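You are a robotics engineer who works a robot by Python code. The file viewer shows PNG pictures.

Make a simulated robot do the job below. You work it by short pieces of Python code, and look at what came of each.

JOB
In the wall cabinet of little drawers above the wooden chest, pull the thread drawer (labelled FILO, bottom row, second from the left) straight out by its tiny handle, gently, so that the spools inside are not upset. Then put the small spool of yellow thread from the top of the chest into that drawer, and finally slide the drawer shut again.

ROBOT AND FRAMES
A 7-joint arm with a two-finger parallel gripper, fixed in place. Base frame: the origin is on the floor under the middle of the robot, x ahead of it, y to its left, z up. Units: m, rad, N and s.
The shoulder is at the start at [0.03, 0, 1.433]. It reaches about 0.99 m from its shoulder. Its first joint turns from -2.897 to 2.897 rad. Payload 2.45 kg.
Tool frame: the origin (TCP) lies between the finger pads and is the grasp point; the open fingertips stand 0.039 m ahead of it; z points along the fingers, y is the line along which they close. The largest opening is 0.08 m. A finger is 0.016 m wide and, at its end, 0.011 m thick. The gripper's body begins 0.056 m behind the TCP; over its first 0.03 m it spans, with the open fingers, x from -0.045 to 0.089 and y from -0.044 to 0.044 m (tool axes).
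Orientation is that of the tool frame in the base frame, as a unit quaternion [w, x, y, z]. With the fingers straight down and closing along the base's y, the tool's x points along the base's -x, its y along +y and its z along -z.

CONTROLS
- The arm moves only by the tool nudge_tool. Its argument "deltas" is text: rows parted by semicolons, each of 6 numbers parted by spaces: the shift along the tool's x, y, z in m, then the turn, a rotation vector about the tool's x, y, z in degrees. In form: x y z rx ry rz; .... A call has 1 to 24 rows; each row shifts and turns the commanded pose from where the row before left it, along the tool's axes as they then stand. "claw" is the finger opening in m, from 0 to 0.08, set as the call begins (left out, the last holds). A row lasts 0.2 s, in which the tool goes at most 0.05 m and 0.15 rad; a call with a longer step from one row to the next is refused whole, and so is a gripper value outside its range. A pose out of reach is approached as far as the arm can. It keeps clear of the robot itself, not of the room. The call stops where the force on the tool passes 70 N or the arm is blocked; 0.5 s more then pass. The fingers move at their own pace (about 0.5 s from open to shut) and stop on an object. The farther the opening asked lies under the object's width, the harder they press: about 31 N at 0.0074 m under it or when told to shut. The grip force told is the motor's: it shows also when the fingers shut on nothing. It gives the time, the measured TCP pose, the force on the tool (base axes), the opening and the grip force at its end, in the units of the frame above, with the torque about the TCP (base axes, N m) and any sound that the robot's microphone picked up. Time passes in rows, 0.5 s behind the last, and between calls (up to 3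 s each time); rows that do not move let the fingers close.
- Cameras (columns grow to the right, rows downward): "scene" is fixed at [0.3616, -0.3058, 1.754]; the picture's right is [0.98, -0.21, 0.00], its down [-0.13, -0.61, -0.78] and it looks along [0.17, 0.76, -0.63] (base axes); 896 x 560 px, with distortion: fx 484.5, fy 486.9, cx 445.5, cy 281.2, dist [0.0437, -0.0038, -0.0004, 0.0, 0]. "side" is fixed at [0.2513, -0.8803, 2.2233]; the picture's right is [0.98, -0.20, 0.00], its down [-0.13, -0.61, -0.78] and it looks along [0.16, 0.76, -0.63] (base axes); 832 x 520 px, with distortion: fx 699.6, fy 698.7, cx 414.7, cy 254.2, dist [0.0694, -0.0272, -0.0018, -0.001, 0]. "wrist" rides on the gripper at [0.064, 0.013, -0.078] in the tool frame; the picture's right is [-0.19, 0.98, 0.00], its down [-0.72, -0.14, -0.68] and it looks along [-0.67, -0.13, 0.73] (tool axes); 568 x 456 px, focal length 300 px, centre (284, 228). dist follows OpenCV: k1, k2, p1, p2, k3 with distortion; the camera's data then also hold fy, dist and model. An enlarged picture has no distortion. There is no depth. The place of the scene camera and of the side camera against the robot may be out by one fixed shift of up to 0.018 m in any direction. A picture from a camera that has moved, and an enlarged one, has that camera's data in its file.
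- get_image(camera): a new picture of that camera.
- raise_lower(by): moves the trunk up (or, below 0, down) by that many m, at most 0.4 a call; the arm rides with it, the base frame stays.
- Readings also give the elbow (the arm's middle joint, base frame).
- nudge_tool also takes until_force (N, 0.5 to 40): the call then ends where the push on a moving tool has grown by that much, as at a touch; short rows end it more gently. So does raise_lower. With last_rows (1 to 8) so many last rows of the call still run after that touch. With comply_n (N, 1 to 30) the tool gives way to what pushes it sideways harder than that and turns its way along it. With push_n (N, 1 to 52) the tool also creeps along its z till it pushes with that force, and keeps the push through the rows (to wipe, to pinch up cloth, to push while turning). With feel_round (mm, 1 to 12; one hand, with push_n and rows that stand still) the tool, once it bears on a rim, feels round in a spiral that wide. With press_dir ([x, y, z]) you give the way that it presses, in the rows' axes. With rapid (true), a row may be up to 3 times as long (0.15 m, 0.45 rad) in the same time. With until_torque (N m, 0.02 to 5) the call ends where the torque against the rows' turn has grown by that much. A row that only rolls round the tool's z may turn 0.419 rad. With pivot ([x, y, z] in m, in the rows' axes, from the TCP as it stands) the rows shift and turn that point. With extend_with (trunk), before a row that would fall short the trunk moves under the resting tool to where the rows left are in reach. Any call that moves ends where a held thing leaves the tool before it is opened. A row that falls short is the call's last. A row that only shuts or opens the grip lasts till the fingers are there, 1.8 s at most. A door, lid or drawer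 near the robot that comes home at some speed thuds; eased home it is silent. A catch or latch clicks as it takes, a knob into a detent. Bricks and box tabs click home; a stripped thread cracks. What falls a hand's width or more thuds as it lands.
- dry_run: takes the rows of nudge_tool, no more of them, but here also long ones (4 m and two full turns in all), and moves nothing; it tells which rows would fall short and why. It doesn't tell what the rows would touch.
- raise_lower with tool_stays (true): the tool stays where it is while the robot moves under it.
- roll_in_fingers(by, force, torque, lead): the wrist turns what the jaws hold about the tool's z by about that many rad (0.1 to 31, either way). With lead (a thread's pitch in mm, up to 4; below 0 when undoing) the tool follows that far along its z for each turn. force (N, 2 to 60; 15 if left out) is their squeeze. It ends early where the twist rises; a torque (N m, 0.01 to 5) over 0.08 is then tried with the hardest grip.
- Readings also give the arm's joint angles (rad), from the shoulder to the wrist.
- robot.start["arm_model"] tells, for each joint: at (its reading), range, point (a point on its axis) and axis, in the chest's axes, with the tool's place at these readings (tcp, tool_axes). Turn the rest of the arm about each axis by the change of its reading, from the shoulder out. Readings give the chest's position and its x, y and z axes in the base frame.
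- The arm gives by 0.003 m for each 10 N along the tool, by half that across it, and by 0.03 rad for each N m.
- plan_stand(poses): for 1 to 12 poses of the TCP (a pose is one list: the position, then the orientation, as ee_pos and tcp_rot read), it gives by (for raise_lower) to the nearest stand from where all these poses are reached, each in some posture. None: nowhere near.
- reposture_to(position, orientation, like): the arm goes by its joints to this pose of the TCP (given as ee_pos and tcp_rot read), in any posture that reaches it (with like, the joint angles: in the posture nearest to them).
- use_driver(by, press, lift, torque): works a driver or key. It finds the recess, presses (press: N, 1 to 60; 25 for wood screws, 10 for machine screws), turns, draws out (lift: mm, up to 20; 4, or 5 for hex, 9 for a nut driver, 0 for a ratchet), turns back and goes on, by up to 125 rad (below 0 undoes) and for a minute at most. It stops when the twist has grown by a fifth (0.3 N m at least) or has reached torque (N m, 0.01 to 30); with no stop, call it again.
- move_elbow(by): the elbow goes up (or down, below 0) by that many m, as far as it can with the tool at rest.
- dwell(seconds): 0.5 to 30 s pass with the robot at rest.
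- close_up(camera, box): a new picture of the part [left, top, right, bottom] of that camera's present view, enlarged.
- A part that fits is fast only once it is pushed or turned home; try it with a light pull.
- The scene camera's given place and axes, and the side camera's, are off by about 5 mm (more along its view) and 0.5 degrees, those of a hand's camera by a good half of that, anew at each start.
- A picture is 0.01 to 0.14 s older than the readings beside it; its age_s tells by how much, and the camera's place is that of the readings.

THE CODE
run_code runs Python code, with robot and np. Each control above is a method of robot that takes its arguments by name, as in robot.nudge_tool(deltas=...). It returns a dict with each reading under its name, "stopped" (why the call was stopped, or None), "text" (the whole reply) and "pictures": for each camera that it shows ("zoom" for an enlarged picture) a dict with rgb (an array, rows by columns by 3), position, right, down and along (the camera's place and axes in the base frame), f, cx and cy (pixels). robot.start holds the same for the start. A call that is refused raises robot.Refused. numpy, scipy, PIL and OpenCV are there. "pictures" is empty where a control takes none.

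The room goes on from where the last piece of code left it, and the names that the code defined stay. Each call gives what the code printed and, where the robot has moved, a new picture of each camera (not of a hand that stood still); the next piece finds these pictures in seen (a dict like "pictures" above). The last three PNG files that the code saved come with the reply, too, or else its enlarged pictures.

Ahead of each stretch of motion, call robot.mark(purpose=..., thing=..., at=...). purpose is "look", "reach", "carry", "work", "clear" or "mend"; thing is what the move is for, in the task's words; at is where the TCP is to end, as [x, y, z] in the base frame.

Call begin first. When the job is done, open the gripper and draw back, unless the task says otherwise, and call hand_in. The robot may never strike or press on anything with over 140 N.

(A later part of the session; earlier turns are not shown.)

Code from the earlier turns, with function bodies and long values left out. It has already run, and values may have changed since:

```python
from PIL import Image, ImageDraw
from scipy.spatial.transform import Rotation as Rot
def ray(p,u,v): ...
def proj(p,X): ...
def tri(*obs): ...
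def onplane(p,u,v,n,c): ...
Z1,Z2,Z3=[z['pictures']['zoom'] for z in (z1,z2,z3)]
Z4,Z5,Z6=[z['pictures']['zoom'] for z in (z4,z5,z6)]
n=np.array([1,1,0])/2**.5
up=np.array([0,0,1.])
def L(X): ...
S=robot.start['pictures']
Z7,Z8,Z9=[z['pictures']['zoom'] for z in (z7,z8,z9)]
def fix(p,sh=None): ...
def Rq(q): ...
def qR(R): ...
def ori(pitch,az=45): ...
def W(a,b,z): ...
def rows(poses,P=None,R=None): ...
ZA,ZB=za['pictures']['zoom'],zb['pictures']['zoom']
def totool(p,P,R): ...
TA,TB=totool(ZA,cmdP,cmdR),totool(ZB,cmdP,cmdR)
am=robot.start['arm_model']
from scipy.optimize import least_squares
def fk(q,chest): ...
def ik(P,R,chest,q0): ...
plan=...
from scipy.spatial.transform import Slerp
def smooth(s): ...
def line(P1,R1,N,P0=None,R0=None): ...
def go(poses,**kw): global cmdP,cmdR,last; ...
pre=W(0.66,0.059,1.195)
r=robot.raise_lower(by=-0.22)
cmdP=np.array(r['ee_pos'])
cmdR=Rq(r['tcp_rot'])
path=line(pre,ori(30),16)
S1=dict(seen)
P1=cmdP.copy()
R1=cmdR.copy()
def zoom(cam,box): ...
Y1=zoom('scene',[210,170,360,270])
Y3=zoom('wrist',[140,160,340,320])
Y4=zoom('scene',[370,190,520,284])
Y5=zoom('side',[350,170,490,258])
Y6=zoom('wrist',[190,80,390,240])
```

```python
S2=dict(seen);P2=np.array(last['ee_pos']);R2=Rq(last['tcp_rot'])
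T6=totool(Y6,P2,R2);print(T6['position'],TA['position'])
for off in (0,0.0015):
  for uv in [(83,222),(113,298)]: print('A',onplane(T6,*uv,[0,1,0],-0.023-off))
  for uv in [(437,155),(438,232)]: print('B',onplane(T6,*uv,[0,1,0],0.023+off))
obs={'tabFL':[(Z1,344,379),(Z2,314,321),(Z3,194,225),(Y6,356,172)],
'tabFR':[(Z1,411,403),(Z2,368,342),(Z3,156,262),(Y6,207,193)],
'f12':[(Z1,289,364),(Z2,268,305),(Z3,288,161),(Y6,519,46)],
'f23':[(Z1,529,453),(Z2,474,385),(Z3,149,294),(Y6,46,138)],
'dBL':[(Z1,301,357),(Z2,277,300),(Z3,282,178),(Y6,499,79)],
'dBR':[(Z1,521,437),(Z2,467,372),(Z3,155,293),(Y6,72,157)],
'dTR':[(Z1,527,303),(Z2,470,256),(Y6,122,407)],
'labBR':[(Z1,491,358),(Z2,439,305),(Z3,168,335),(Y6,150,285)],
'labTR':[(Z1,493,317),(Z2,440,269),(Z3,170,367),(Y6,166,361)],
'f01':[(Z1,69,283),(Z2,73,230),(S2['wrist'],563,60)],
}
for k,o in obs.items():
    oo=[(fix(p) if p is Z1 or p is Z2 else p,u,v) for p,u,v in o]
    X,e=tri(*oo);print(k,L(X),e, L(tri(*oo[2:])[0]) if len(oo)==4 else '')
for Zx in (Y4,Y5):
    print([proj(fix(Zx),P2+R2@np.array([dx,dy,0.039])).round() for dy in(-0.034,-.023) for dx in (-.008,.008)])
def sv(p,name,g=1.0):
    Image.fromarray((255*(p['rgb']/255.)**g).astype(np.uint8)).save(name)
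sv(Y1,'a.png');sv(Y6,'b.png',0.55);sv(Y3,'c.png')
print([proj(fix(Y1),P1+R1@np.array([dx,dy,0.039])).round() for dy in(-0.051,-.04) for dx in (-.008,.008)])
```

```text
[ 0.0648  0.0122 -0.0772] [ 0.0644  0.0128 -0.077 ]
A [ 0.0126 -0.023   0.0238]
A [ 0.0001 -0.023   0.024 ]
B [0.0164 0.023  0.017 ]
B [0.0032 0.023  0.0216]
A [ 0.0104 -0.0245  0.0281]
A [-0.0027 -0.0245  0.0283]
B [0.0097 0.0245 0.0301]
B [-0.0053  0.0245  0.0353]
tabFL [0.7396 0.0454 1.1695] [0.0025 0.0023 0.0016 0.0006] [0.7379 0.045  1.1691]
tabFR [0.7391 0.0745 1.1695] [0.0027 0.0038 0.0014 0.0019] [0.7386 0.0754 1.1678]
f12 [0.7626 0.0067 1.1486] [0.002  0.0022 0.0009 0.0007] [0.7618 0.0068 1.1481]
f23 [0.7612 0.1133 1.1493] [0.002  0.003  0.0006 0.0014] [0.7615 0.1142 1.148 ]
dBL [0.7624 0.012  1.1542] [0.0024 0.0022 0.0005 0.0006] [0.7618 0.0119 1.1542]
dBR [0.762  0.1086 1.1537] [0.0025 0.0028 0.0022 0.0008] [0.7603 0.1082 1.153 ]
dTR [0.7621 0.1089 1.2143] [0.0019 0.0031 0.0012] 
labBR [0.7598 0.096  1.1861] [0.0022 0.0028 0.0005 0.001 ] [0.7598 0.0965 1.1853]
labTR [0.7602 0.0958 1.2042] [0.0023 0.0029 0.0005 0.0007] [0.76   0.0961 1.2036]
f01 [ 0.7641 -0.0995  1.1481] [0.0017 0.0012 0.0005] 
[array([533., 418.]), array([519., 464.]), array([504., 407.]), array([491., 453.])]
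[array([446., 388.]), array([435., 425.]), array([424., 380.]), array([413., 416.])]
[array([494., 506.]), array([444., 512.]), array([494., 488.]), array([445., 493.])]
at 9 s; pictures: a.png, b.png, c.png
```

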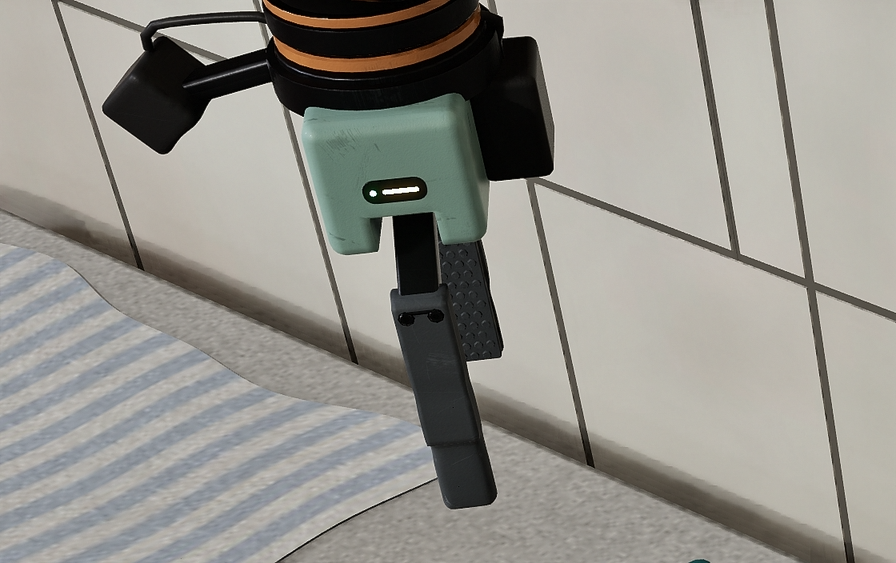

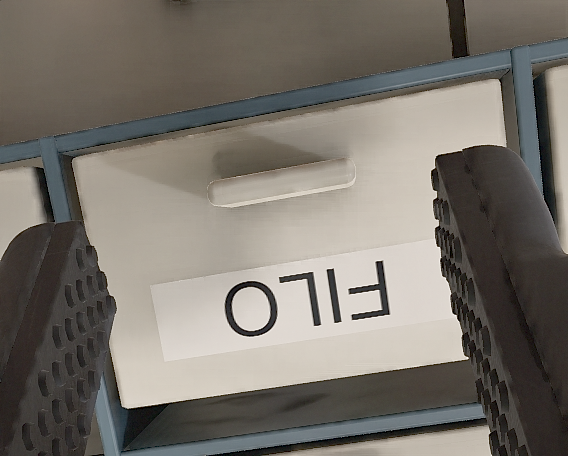

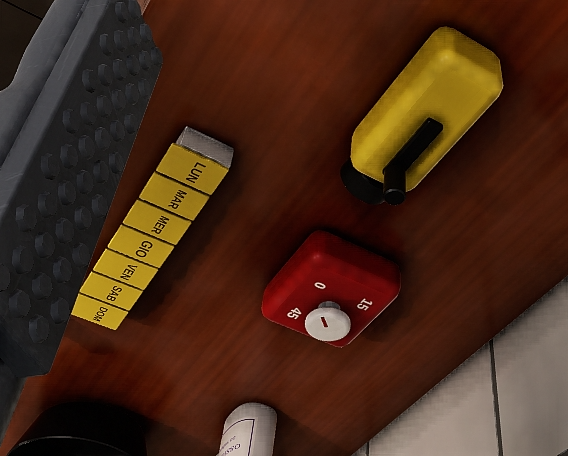

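```python
g=W(0.729,0.0598,1.180)
robot.mark(purpose='reach',thing='handle of the thread drawer (FILO)',at=g.tolist())
go(line(g,ori(30),10),claw=0.039,until_force=4)
Y4=zoom('scene',[410,200,520,270]);Y5=zoom('side',[370,180,480,250]);Y6=zoom('wrist',[190,80,390,240])
sv(Y4,'a.png',.7);sv(Y5,'b.png',.7);sv(Y6,'c.png',.55)
```

```text
t: 12.5
ee_pos: [0.557, 0.4728, 1.1791]
tcp_rot: [0.461, -0.331, 0.802, 0.189]
ft_force: [-0.9, -0.7, -0.1]
torque: [-0.03, -0.02, -0.02]
gripper_width: 0.0388
grip_force: 0.1
joint angles: [0.037, 0.887, 1.086, 1.836, -2.346, 0.567, 1.763]
elbow: [0.358, 0.0196, 1.4526]
joints allow a turn about the tool's z of: [2.443, -5.585]
trunk travel left (down, up): [-0.241, 0.299]
chest position: [-0.0, 0.0005, 1.2108]
chest axes: [[1.0, 0.0, -0.0003], [0.0, 1.0, -0.0001], [0.0003, 0.0001, 1.0]]
L meas [0.7282 0.0595 1.1791] cmd [0.729  0.0598 1.18  ] rot err deg [0.2424 0.2663 0.0066]
at 12 s; pictures: scene, wrist, side, a.png, b.png, c.png
```

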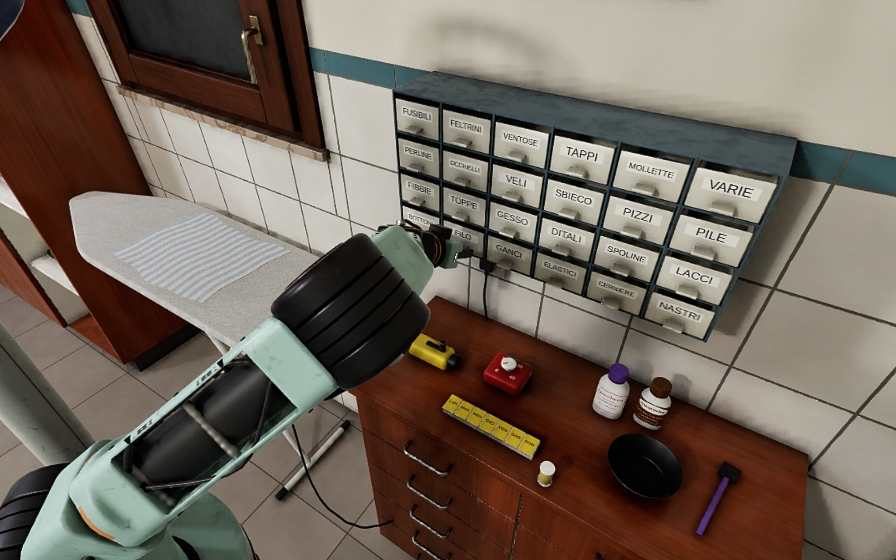

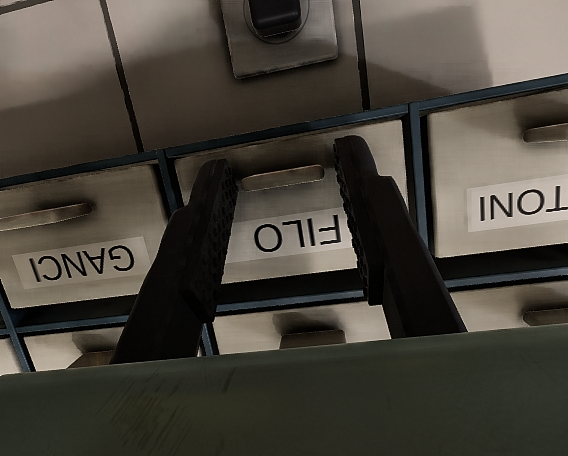

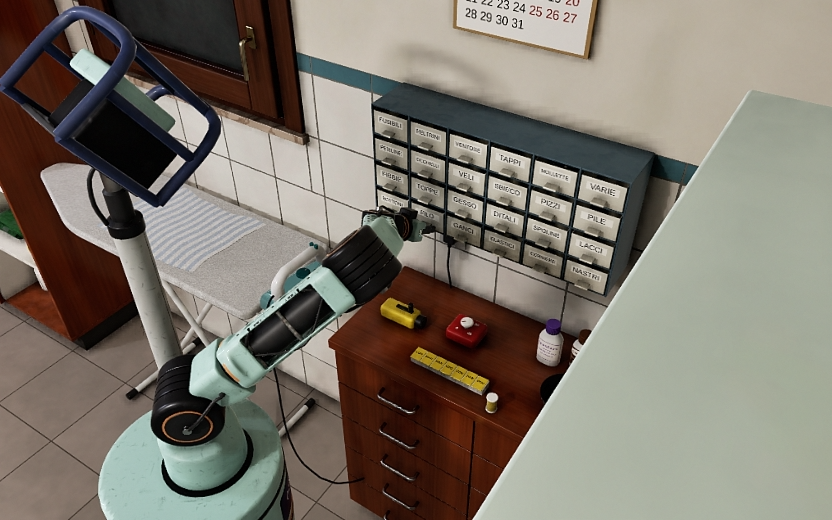

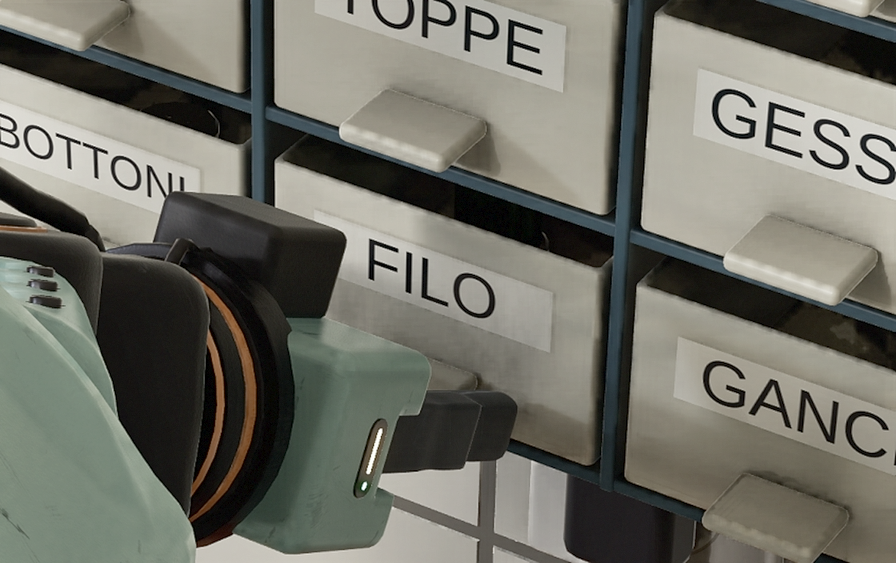

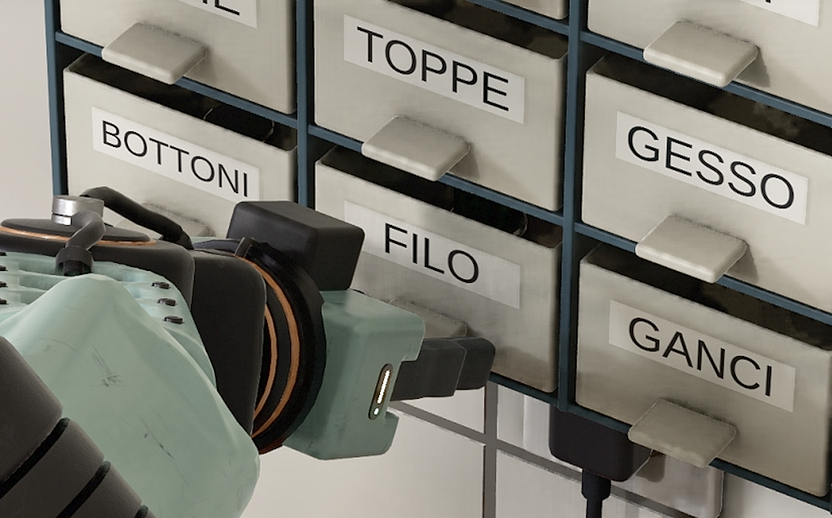

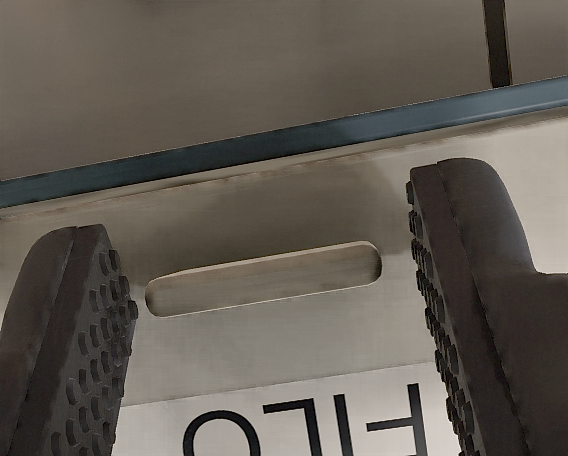

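```python
S3=dict(seen);P3=np.array(last['ee_pos']);R3=Rq(last['tcp_rot'])
T7=totool(Y6,P3,R3);print(T7['position'])
old=dict(T6);old['position']=P2+R2@T6['position']
for k in('right','down','along'):old[k]=R2@T6[k]
for a,b in [((356,172),(381,262)),((207,193),(146,298))]:
    X,e=tri((old,*a),(Y6,*b));X2=onplane(Y6,*b,n,0.7395);print(L(X),e,L(X2),R3.T@(X2-P3))
for a,b in [((373,96),(413,102)),((206,128),(160,150))]:
    X,e=tri((S2['wrist'],*a),(S3['wrist'],*b));print(L(X),e)
for x in (0.008,0.0105):
  print('open',onplane(TA,333,38,[1,0,0],x),onplane(TB,246,42,[1,0,0],x))
  print('46',onplane(T6,83,222,[1,0,0],x),onplane(T6,437,155,[1,0,0],x))
  print('39',onplane(T7,103,225,[1,0,0],x),onplane(T7,411,169,[1,0,0],x))
```

```text
[ 0.065   0.0112 -0.0752]
[0.7683 0.045  1.1675] [0.0002 0.0002] [0.7395 0.0457 1.1661] [0.0055 0.0139 0.0162]
[0.7485 0.0778 1.1668] [0.0009 0.0009] [0.7395 0.0762 1.1658] [ 0.0058 -0.0166  0.0165]
[0.7734 0.004  1.1455] [0.0009 0.0009]
[0.7607 0.1144 1.1471] [0.0009 0.0009]
open [ 0.008  -0.0449  0.0447] [0.008  0.0429 0.0434]
46 [ 0.008  -0.0261  0.0328] [0.008  0.0249 0.0335]
39 [ 0.008  -0.0242  0.0337] [0.008  0.02   0.0339]
open [ 0.0105 -0.0424  0.0393] [0.0105 0.0416 0.038 ]
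46 [ 0.0105 -0.0244  0.028 ] [0.0105 0.0243 0.0286]
39 [ 0.0105 -0.0226  0.0289] [0.0105 0.0196 0.0291]
at 12 s; pictures: none, as the robot has not moved
```

```python
go([(cmdP,cmdR)]*3,claw=0.024)
```

```text
t: 14.0
ee_pos: [0.5572, 0.4729, 1.1794]
tcp_rot: [0.461, -0.33, 0.801, 0.189]
ft_force: [1.2, -0.5, 2.6]
mean force: [0.65, -0.42, 0.59]
torque: [-0.02, -0.03, 0.05]
gripper_width: 0.0302
grip_force: 18.1
joint angles: [0.035, 0.887, 1.086, 1.836, -2.346, 0.567, 1.763]
elbow: [0.358, 0.0196, 1.4526]
joints allow a turn about the tool's z of: [2.443, -5.585]
trunk travel left (down, up): [-0.241, 0.299]
chest position: [0.0001, 0.0002, 1.2108]
chest axes: [[1.0, 0.0, -0.0004], [0.0, 1.0, 0.0001], [0.0004, -0.0001, 1.0]]
L meas [0.7284 0.0596 1.1794] cmd [0.729  0.0598 1.18  ] rot err deg [0.2737 0.1917 0.0603]
at 14 s; pictures: scene, wrist, side
```

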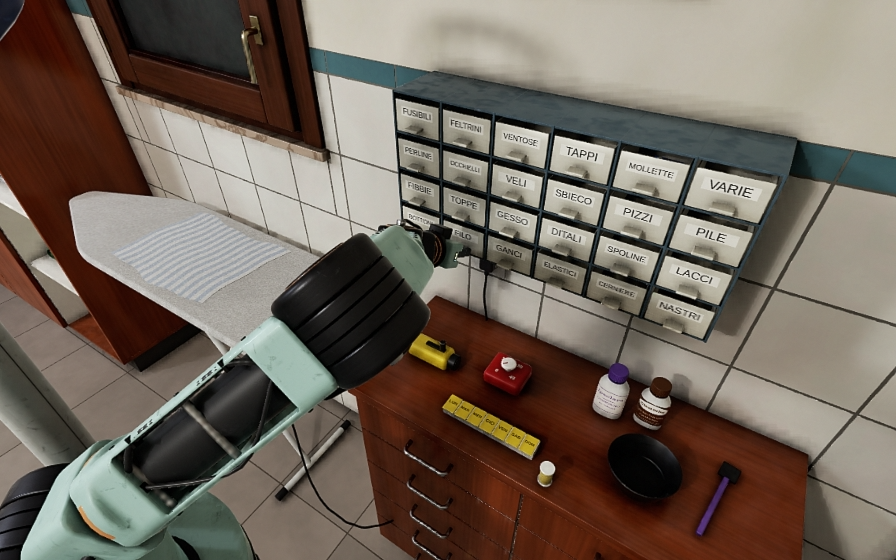

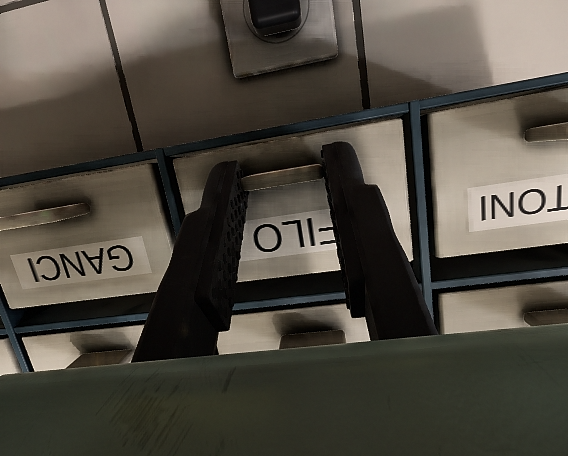

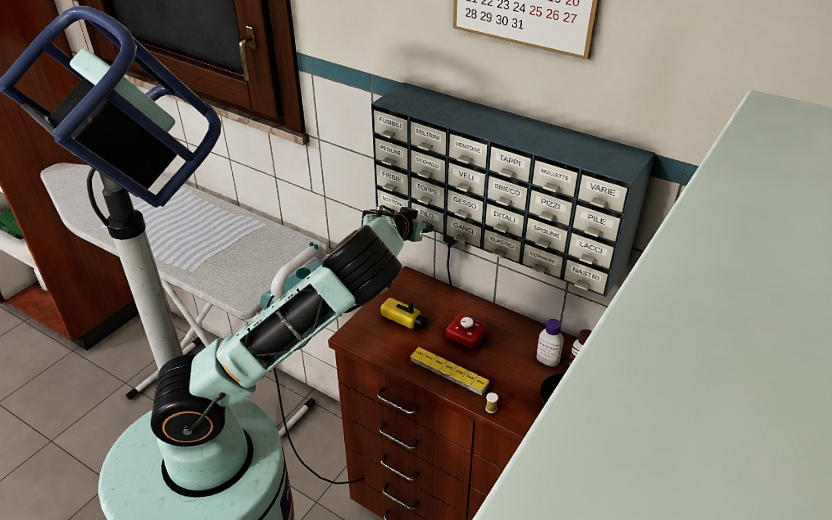

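```python
g2=g-0.08*n
robot.mark(purpose='work',thing='thread drawer (FILO)',at=g2.tolist())
go(line(g2,ori(30),22)+[(g2,ori(30))]*2,until_force=9)
Y4=zoom('scene',[390,195,520,280]);Y5=zoom('side',[360,180,480,255])
sv(Y4,'a.png',.7);sv(Y5,'b.png',.7)
```

```text
t: 19.1
ee_pos: [0.5017, 0.4175, 1.1801]
tcp_rot: [0.461, -0.329, 0.802, 0.188]
ft_force: [1.8, -0.5, -0.1]
mean force: [1.54, -1.19, 0.24]
torque: [0.0, -0.04, -0.02]
gripper_width: 0.0302
grip_force: 18.7
joint angles: [0.201, 0.819, 1.197, 2.094, -2.449, 0.651, 1.902]
elbow: [0.3364, -0.0292, 1.4764]
joints allow a turn about the tool's z of: [2.269, -5.585]
trunk travel left (down, up): [-0.241, 0.299]
chest position: [0.0002, 0.0004, 1.2105]
chest axes: [[1.0, 0.0, -0.0005], [0.0, 1.0, -0.0001], [0.0005, 0.0001, 1.0]]
L meas [0.65   0.0595 1.1801] cmd [0.649  0.0598 1.18  ] rot err deg [0.4402 0.2607 0.1371]
at 19 s; pictures: scene, wrist, side, a.png, b.png
```

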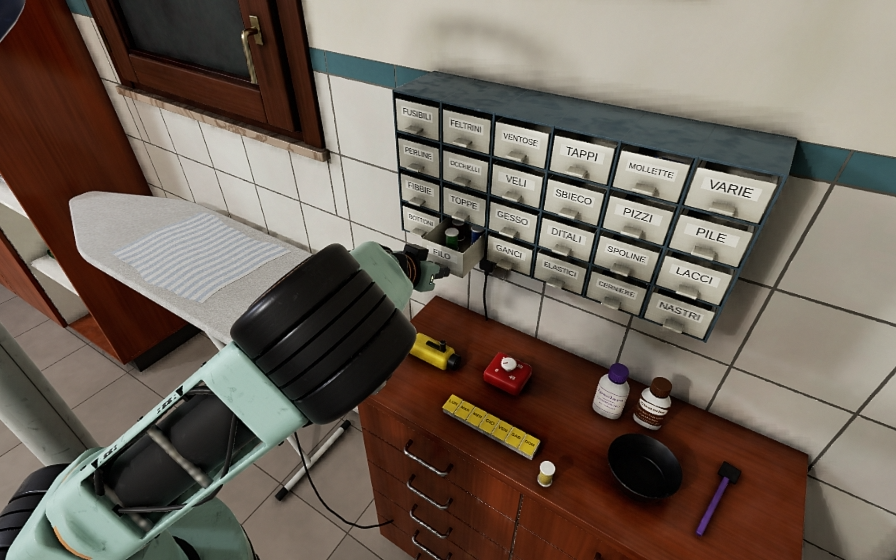

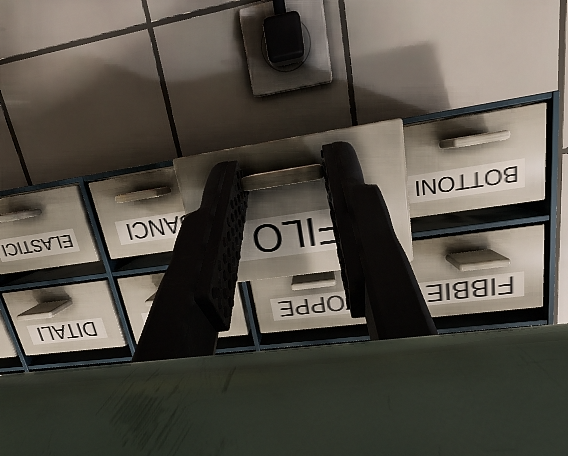

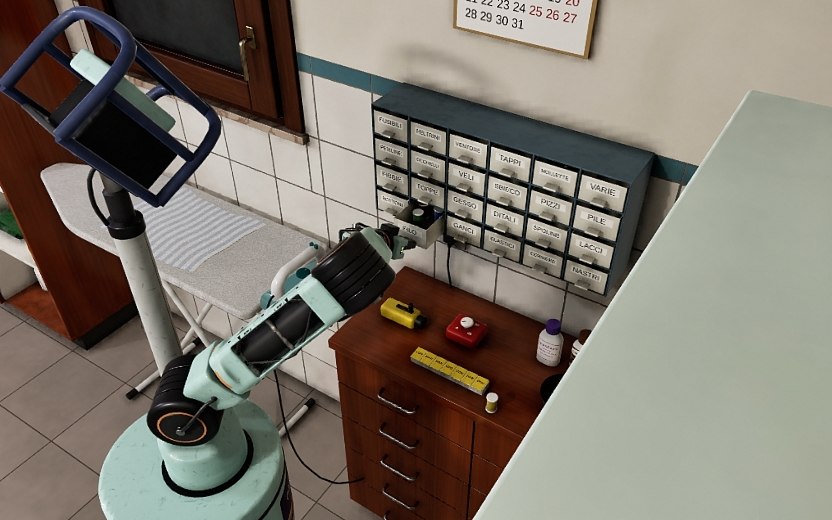

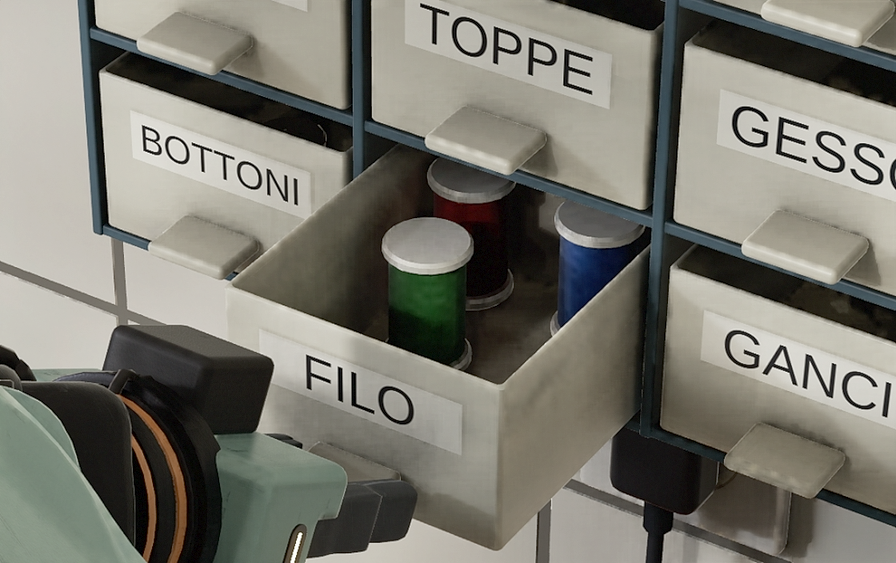

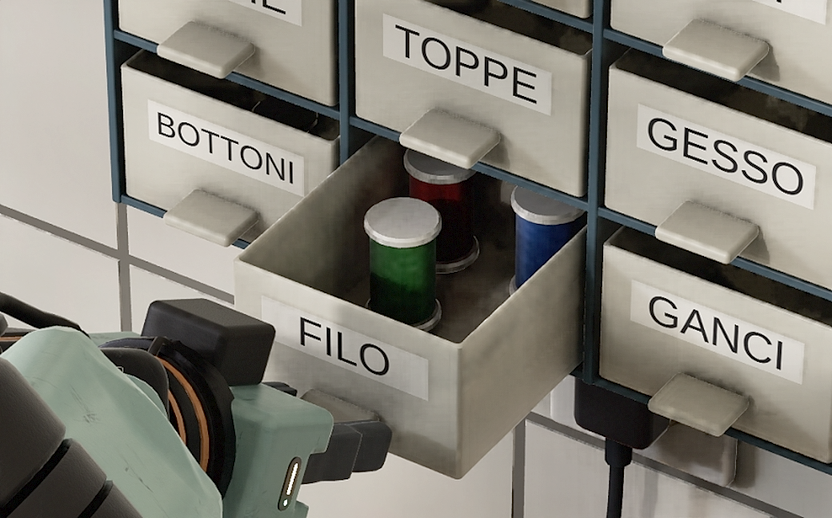

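```python
F4,F5=fix(Y4),fix(Y5)
for k,a,b in [('TL',(226,285),(234,259)),('TR',(501,389),(460,347)),('BR',(497,550),(457,479))]:
    print(k,L(onplane(F4,*a,n,0.682)),L(onplane(F5,*b,n,0.682)),L(onplane(F4,*a,up,1.214)),L(onplane(F5,*b,up,1.214)))
print('side rim R',L(onplane(F4,648,248,up,1.214)),'L',L(onplane(F4,397,146,up,1.214)))
for z in (1.20,1.205,1.21,1.215):
  print(z,[(k,L(onplane(F4,*a,up,z))[:2],L(onplane(F5,*b,up,z))[:2]) for k,a,b in [('g',(428,241),(402,218)),('r',(471,172),(440,154)),('b',(600,215),(548,196))]])
for z in (1.158,1.16):
  print(z,[(k,L(onplane(F4,*a,up,z))[:2],L(onplane(F5,*b,up,z))[:2]) for k,a,b in [('g',(428,352),(404,312)),('r',(471,280),(442,248)),('b',(594,325),(546,289))]])
X=onplane(F4,428,241,up,1.207);print('dia',92/F4['f']*((X-F4['position'])@F4['along']))
G4,G5=fix(Z4),fix(Z5)
print('chest',tri((fix(S['scene']),347,383),(fix(S['side']),328,339),(S['wrist'],247,42),(S1['wrist'],236,74)))
print('pill DOM corner',tri((G4,299,67),(G5,351,119),(Z9,169,324),(Y3,116,330)))
for z in (0.86,0.865,0.87):
    print(z,'base',onplane(G4,329,299,up,z+.002),onplane(G5,365,287,up,z+.002))
for z in (0.905,0.91,0.915,0.92):
    X=onplane(G4,345,228,up,z);print(z,'top',X,onplane(G5,371,219,up,z),91/G4['f']*((X-G4['position'])@G4['along']))
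```

```text
TL [0.682  0.0152 1.2144] [0.682  0.0113 1.2149] [0.6824 0.0149 1.214 ] [0.683  0.0106 1.214 ]
TR [0.682  0.1097 1.2132] [0.682  0.1057 1.2149] [0.681  0.1102 1.214 ] [0.6831 0.105  1.214 ]
BR [0.682  0.1098 1.1552] [0.682  0.1051 1.1567] [0.6178 0.1469 1.214 ] [0.6209 0.1434 1.214 ]
side rim R [0.7668 0.11   1.214 ] L [0.7755 0.0155 1.214 ]
1.2 [('g', array([0.7529, 0.0412]), array([0.7528, 0.036 ])), ('r', array([0.7943, 0.0315]), array([0.7945, 0.0256])), ('b', array([0.7944, 0.0785]), array([0.7935, 0.0729]))]
1.205 [('g', array([0.7464, 0.0452]), array([0.7469, 0.0398])), ('r', array([0.7873, 0.0356]), array([0.7884, 0.0294])), ('b', array([0.7874, 0.0822]), array([0.7874, 0.0765]))]
1.21 [('g', array([0.7398, 0.0493]), array([0.741 , 0.0436])), ('r', array([0.7804, 0.0397]), array([0.7823, 0.0333])), ('b', array([0.7805, 0.0859]), array([0.7813, 0.0802]))]
1.215 [('g', array([0.7333, 0.0533]), array([0.7351, 0.0474])), ('r', array([0.7735, 0.0439]), array([0.7762, 0.0372])), ('b', array([0.7736, 0.0896]), array([0.7752, 0.0838]))]
1.158 [('g', array([0.7535, 0.0412]), array([0.753 , 0.0369])), ('r', array([0.7958, 0.0314]), array([0.7944, 0.0269])), ('b', array([0.7949, 0.078 ]), array([0.7937, 0.073 ]))]
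1.16 [('g', array([0.7511, 0.0427]), array([0.7507, 0.0383])), ('r', array([0.7932, 0.0329]), array([0.7921, 0.0284])), ('b', array([0.7923, 0.0794]), array([0.7913, 0.0744]))]
dia 0.02799922524383711
chest (array([0.296 , 0.4463, 0.8579]), array([0.0062, 0.0049, 0.0048, 0.0065]))
pill DOM corner (array([0.6719, 0.1979, 0.8842]), array([0.0032, 0.0037, 0.0029, 0.0003]))
0.86 base [0.6604 0.1263 0.862 ] [0.6601 0.1335 0.862 ]
0.865 base [0.6587 0.1239 0.867 ] [0.6586 0.1297 0.867 ]
0.87 base [0.6571 0.1214 0.872 ] [0.6571 0.1259 0.872 ]
0.905 top [0.6597 0.126  0.905 ] [0.6595 0.1334 0.905 ] 0.02834170311115559
0.91 top [0.658  0.1234 0.91  ] [0.658  0.1295 0.91  ] 0.028173122911826803
0.915 top [0.6562 0.1207 0.915 ] [0.6564 0.1256 0.915 ] 0.028004542712498016
0.92 top [0.6545 0.1181 0.92  ] [0.6549 0.1217 0.92  ] 0.02783596251316923
at 19 s; pictures: none, as the robot has not moved
```

```python
g2=g-0.095*n
robot.mark(purpose='work',thing='thread drawer (FILO)',at=g2.tolist())
go(line(g2,ori(30),8)+[(g2,ori(30))]*2,until_force=5)
Y4=zoom('scene',[390,195,520,285]);Y5=zoom('side',[360,180,480,255])
sv(Y4,'a.png',.7);sv(Y5,'b.png',.7)
```

```text
t: 21.2
ee_pos: [0.4923, 0.4078, 1.1795]
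tcp_rot: [0.461, -0.329, 0.802, 0.188]
ft_force: [2.5, -0.9, 0.1]
mean force: [2.01, -0.91, 0.3]
torque: [0.03, -0.05, 0.02]
gripper_width: 0.0302
grip_force: 18.7
joint angles: [0.232, 0.81, 1.22, 2.136, -2.463, 0.667, 1.92]
elbow: [0.333, -0.0354, 1.4838]
joints allow a turn about the tool's z of: [2.269, -5.585]
trunk travel left (down, up): [-0.241, 0.299]
chest position: [0.0002, 0.0004, 1.2105]
chest axes: [[1.0, 0.0, -0.0005], [0.0, 1.0, -0.0001], [0.0005, 0.0001, 1.0]]
L meas [0.6365 0.0598 1.1795] cmd [0.634  0.0598 1.18  ] rot err deg [0.4402 0.2607 0.1371]
at 21 s; pictures: scene, wrist, side, a.png, b.png
```

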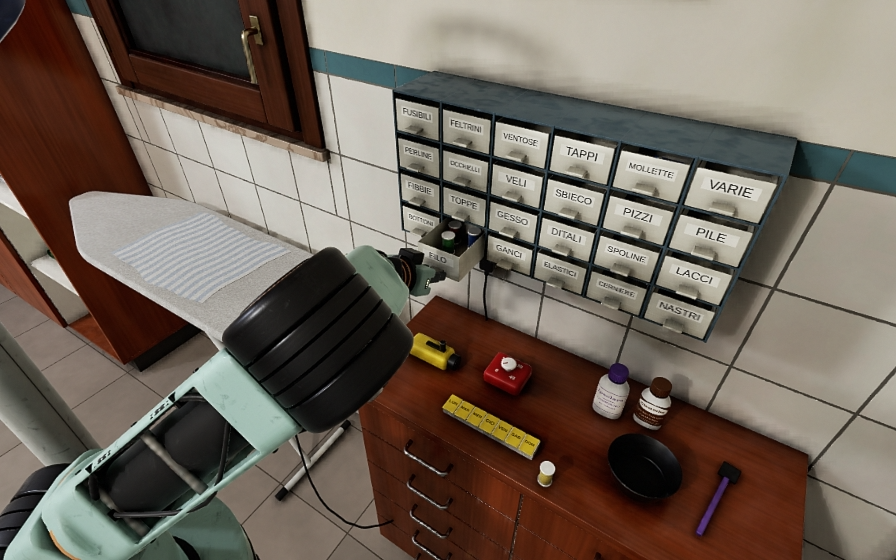

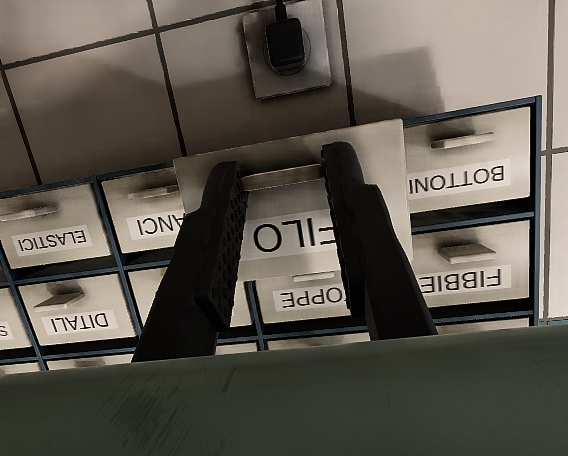

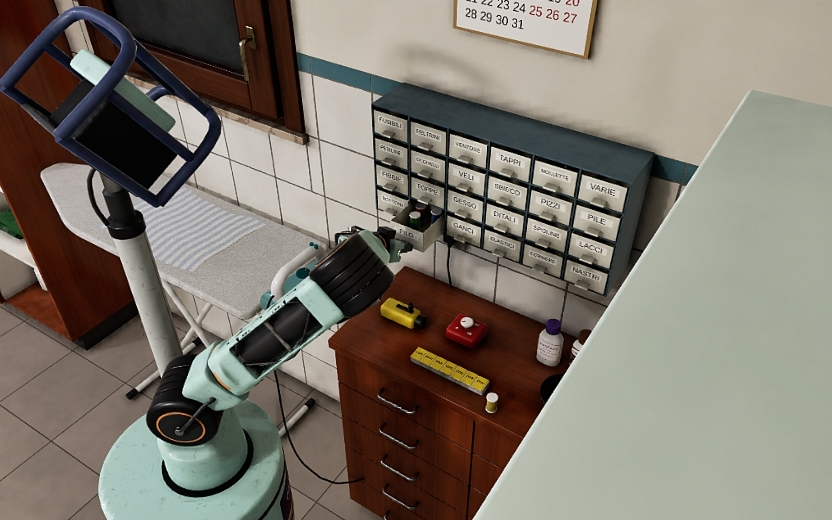

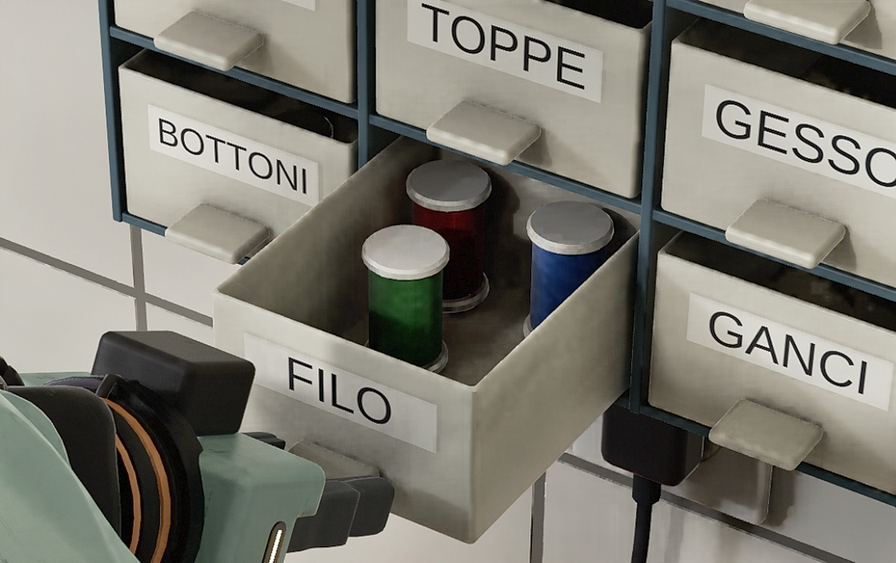

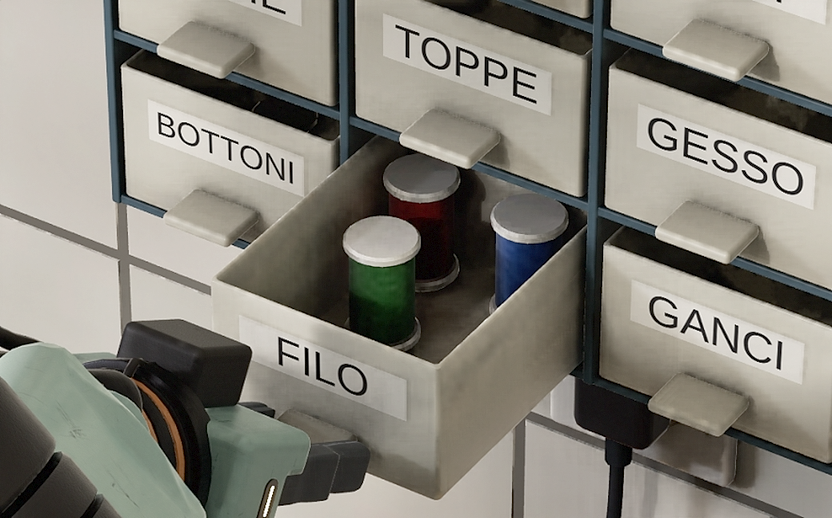

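```python
print('tall cab',[onplane(S['wrist'],*uv,up,0.08) for uv in [(103,78),(0,14),(0,170)]],[onplane(S['wrist'],*uv,up,0.0) for uv in [(87,152),(0,232)]])
print(tri((S['wrist'],103,78),(S1['wrist'],80,97)),tri((S['wrist'],87,152),(S1['wrist'],62,168)))
print('pill',[L(onplane(G4,*uv,up,0.884)) for uv in [(299,67),(250,159)]],'spool',L(onplane(G4,345,228,up,0.905)),'bowl',L(onplane(G4,706,170,up,0.91)))
from scipy.interpolate import CubicSpline
def bez(pts_,R1,N,R0=None,r0=0.,r1=1.):
    from math import comb
    R0=cmdR if R0 is None else R0;sl=Slerp([0,1],Rot.from_matrix([R0,R1]));m=len(pts_)-1
    ss=np.linspace(0,1,400);C=np.array([sum(comb(m,k)*s**k*(1-s)**(m-k)*pts_[k] for k in range(m+1)) for s in ss])
    d=np.r_[0,np.cumsum(np.linalg.norm(np.diff(C,axis=0),axis=1))];d/=d[-1];out=[]
    for i in range(1,N+1):
        s=smooth(i/N);out.append((np.array([np.interp(s,d,C[:,j]) for j in range(3)]),sl(np.clip((s-r0)/(r1-r0),0,1)).as_matrix()))
    return out
sp=np.array([0.659,0.126,0.862])
for az in (15,30,45):
    Rs=ori(65,az);gs=sp+0.028*up-0.016*Rs[:,2];ps=gs-0.075*Rs[:,2]
    path=bez([cmdP,W(0.54,0.06,1.19),W(0.5,0.33,1.15),ps],Rs,19,r0=0.08)
    print(az,robot.dry_run(deltas=rows(path+[(gs,Rs),(gs+0.1*up,Rs),(W(0.58,0.2,1.29),ori(65)),(W(0.69,0.062,1.29),ori(65)),(W(0.695,0.062,1.2),ori(65))]))['text'])
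print(np.array([L(p) for p,_ in path]))
```

```text
tall cab [array([ 0.4365, -0.3437,  0.08  ]), array([ 0.1431, -0.6034,  0.08  ]), array([ 0.7575, -1.1971,  0.08  ])] [array([ 0.7845, -0.7138,  0.    ]), array([ 1.2237, -1.7121,  0.    ])]
(array([ 0.4299, -0.3114,  0.1316]), array([0.0029, 0.0029])) (array([ 0.7647, -0.7072,  0.0113]), array([0.0153, 0.0153]))
pill [array([0.6145, 0.3384, 0.884 ]), array([0.5745, 0.3389, 0.884 ])] spool [0.5556 0.3774 0.905 ] bowl [0.6321 0.4658 0.91  ]
15 every row is in reach
30 every row is in reach
45 every row is in reach
[[0.6304 0.0599 1.1804]
 [0.6204 0.0618 1.1811]
 [0.6059 0.0684 1.1814]
 [0.5897 0.082  1.1802]
 [0.5743 0.1019 1.1769]
 [0.5604 0.1267 1.1714]
 [0.5484 0.1549 1.1634]
 [0.5383 0.1852 1.1528]
 [0.5299 0.2163 1.1397]
 [0.5233 0.2471 1.1239]
 [0.5184 0.2764 1.1057]
 [0.5152 0.3029 1.0853]
 [0.5134 0.3258 1.0634]
 [0.513  0.3441 1.041 ]
 [0.5134 0.3578 1.0196]
 [0.5144 0.3672 1.0006]
 [0.5155 0.3729 0.9856]
 [0.5163 0.3759 0.9759]
 [0.5166 0.3769 0.9725]]
at 21 s; pictures: scene, wrist, side
```

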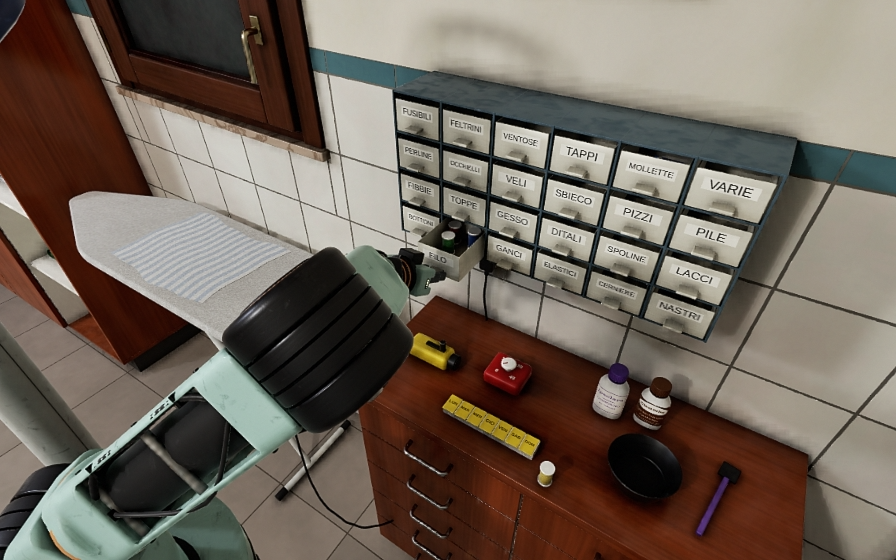

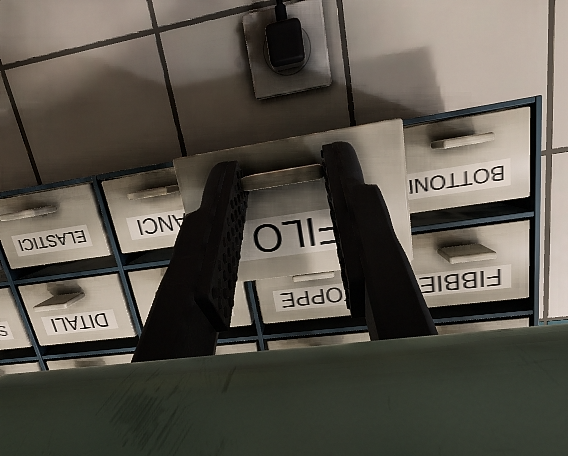

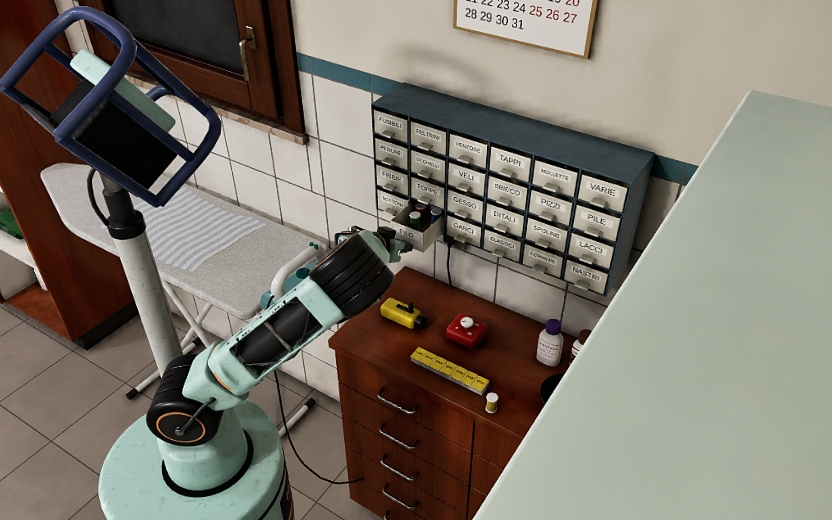

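```python
b=W(0.598,0.0598,1.181)
robot.mark(purpose='clear',thing='thread drawer (FILO)',at=b.tolist())
go([(cmdP,cmdR)]*4+line(b,cmdR,4),claw=0.040)
Rs=ori(65,30);gs=sp+0.028*up-0.016*Rs[:,2];ps=gs-0.07*Rs[:,2]
if not last['stopped']:
    robot.mark(purpose='reach',thing='small spool of yellow thread',at=ps.tolist())
    go(bez([cmdP,W(0.54,0.15,1.17),W(0.5,0.34,1.1),ps],Rs,16),claw=0.047)
Y4=zoom('scene',[390,195,520,285]);Y5=zoom('scene',[480,420,610,505]);Y6=zoom('wrist',[190,20,390,180])
sv(Y4,'a.png',.7);sv(Y5,'b.png',.7);sv(Y6,'c.png',.7)
```

```text
t: 23.9
ee_pos: [0.4648, 0.3826, 1.1797]
tcp_rot: [0.461, -0.329, 0.802, 0.188]
ft_force: [0.1, 0.5, 0.2]
torque: [-0.02, 0.03, 0.0]
gripper_width: 0.0395
grip_force: 0.1
joint angles: [0.311, 0.785, 1.278, 2.248, -2.494, 0.705, 1.969]
elbow: [0.3234, -0.0541, 1.4899]
joints allow a turn about the tool's z of: [2.094, -5.585]
trunk travel left (down, up): [-0.241, 0.299]
chest position: [-0.0, 0.0004, 1.2111]
chest axes: [[1.0, 0.0, -0.0003], [0.0, 1.0, -0.0001], [0.0003, 0.0001, 1.0]]
L meas [0.5992 0.0581 1.1797] cmd [0.598  0.0598 1.181 ] rot err deg [0.4402 0.2607 0.1371]
t: 27.6
ee_pos: [0.6285, 0.1082, 0.9696]
tcp_rot: [0.21, -0.253, 0.943, 0.055]
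ft_force: [-0.1, -0.6, 0.2]
torque: [0.0, -0.01, 0.03]
gripper_width: 0.0465
grip_force: 0.0
joint angles: [-0.066, 0.798, 0.073, 1.862, -2.147, -0.14, 1.759]
elbow: [0.3478, 0.0246, 1.4662]
joints allow a turn about the tool's z of: [1.571, -5.411]
trunk travel left (down, up): [-0.241, 0.299]
chest position: [-0.0, 0.0005, 1.2103]
chest axes: [[1.0, 0.0, -0.0003], [0.0, 1.0, -0.0002], [0.0003, 0.0002, 1.0]]
L meas [0.5209 0.3679 0.9696] cmd [0.52   0.3675 0.9679] rot err deg [ 0.1294 -0.0702 -0.0654]
at 28 s; pictures: scene, wrist, side, a.png, b.png, c.png
```

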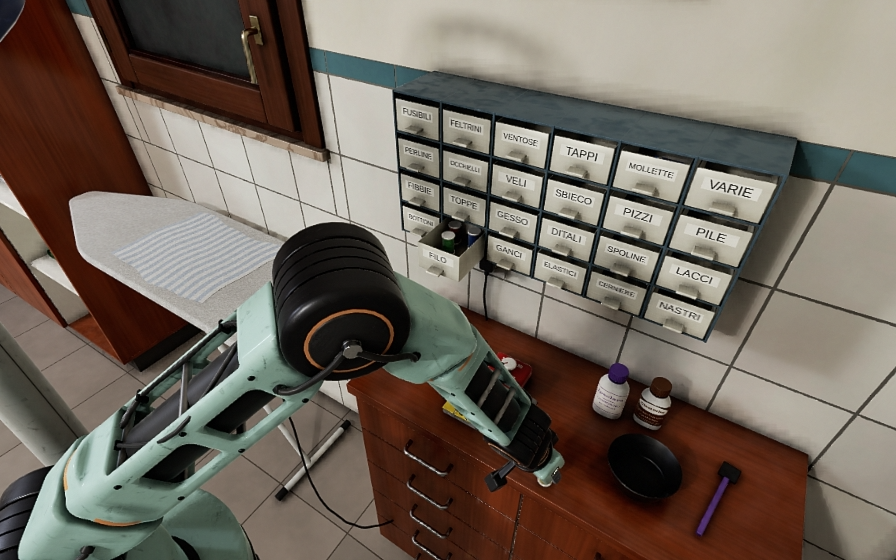

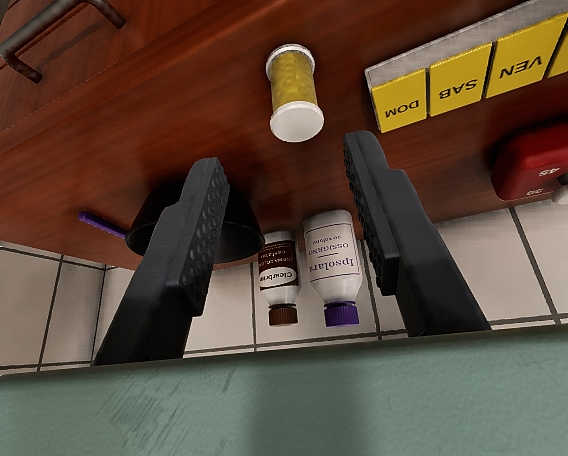

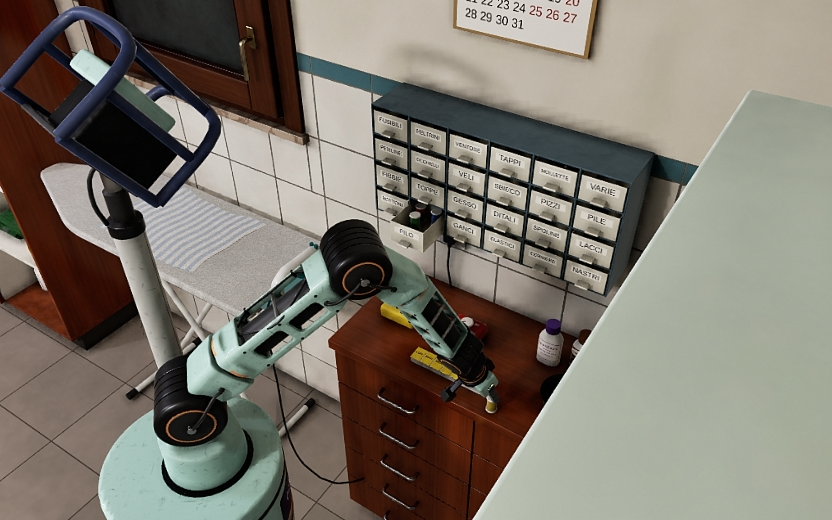

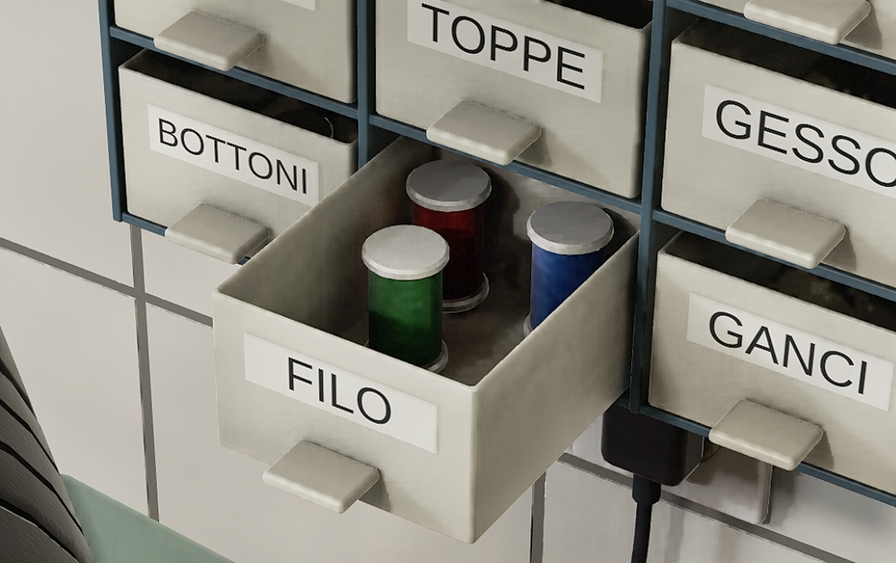

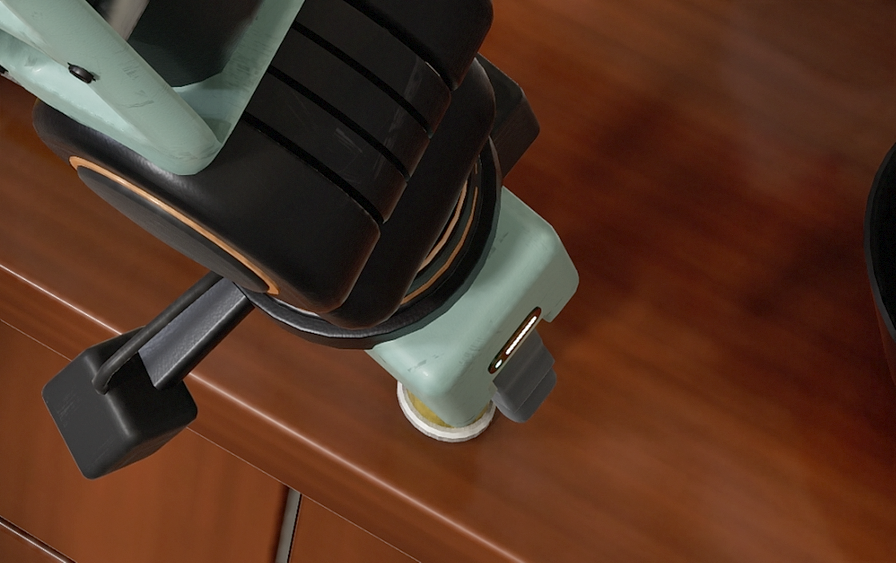

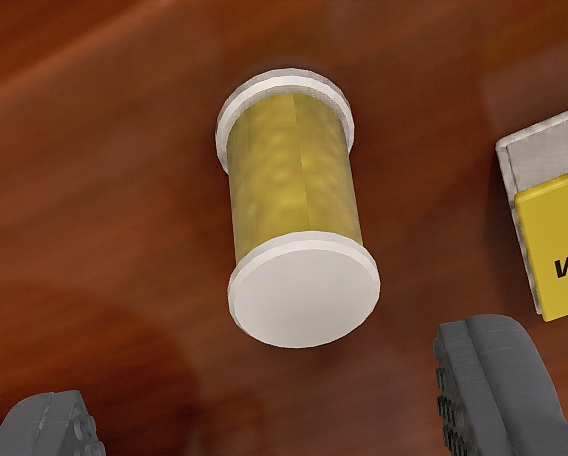

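```python
P4=np.array(last['ee_pos']);R4=Rq(last['tcp_rot']);WS=Y6;DO=Y4
print(totool(WS,P4,R4)['position'])
X,e=tri((G4,345,228),(WS,305,298));print(X,e,'dia',152/WS['f']*((X-WS['position'])@WS['along']))
print(tri((G5,371,219),(WS,305,298)))
def circ(c,r,N=60): a=np.linspace(0,2*np.pi,N);return [c+r*np.array([np.cos(x),np.sin(x),0]) for x in a]
def overlay(p,curves,name,g=.7):
    im=Image.fromarray((255*(p['rgb']/255.)**g).astype(np.uint8));d=ImageDraw.Draw(im)
    for cv in curves: d.line([tuple(proj(p,x)) for x in cv],fill=(255,0,0),width=1)
    im.save(name)
Xw=onplane(WS,305,298,up,X[2]);print(Xw,Rs.T@(Xw-0.015*up-gs))
overlay(WS,[circ(Xw-0.002*up,0.014),circ(Xw-0.043*up,0.014)],'a.png')
```

```text
[ 0.0657  0.0113 -0.0774]
[0.6635 0.1324 0.8944] [0.0008 0.0008] dia 0.030116156443637316
(array([0.6593, 0.1326, 0.9015]), array([0.0029, 0.0029]))
[0.6639 0.1332 0.8944] [-0.0026  0.0038  0.0289]
at 28 s; pictures: a.png
```

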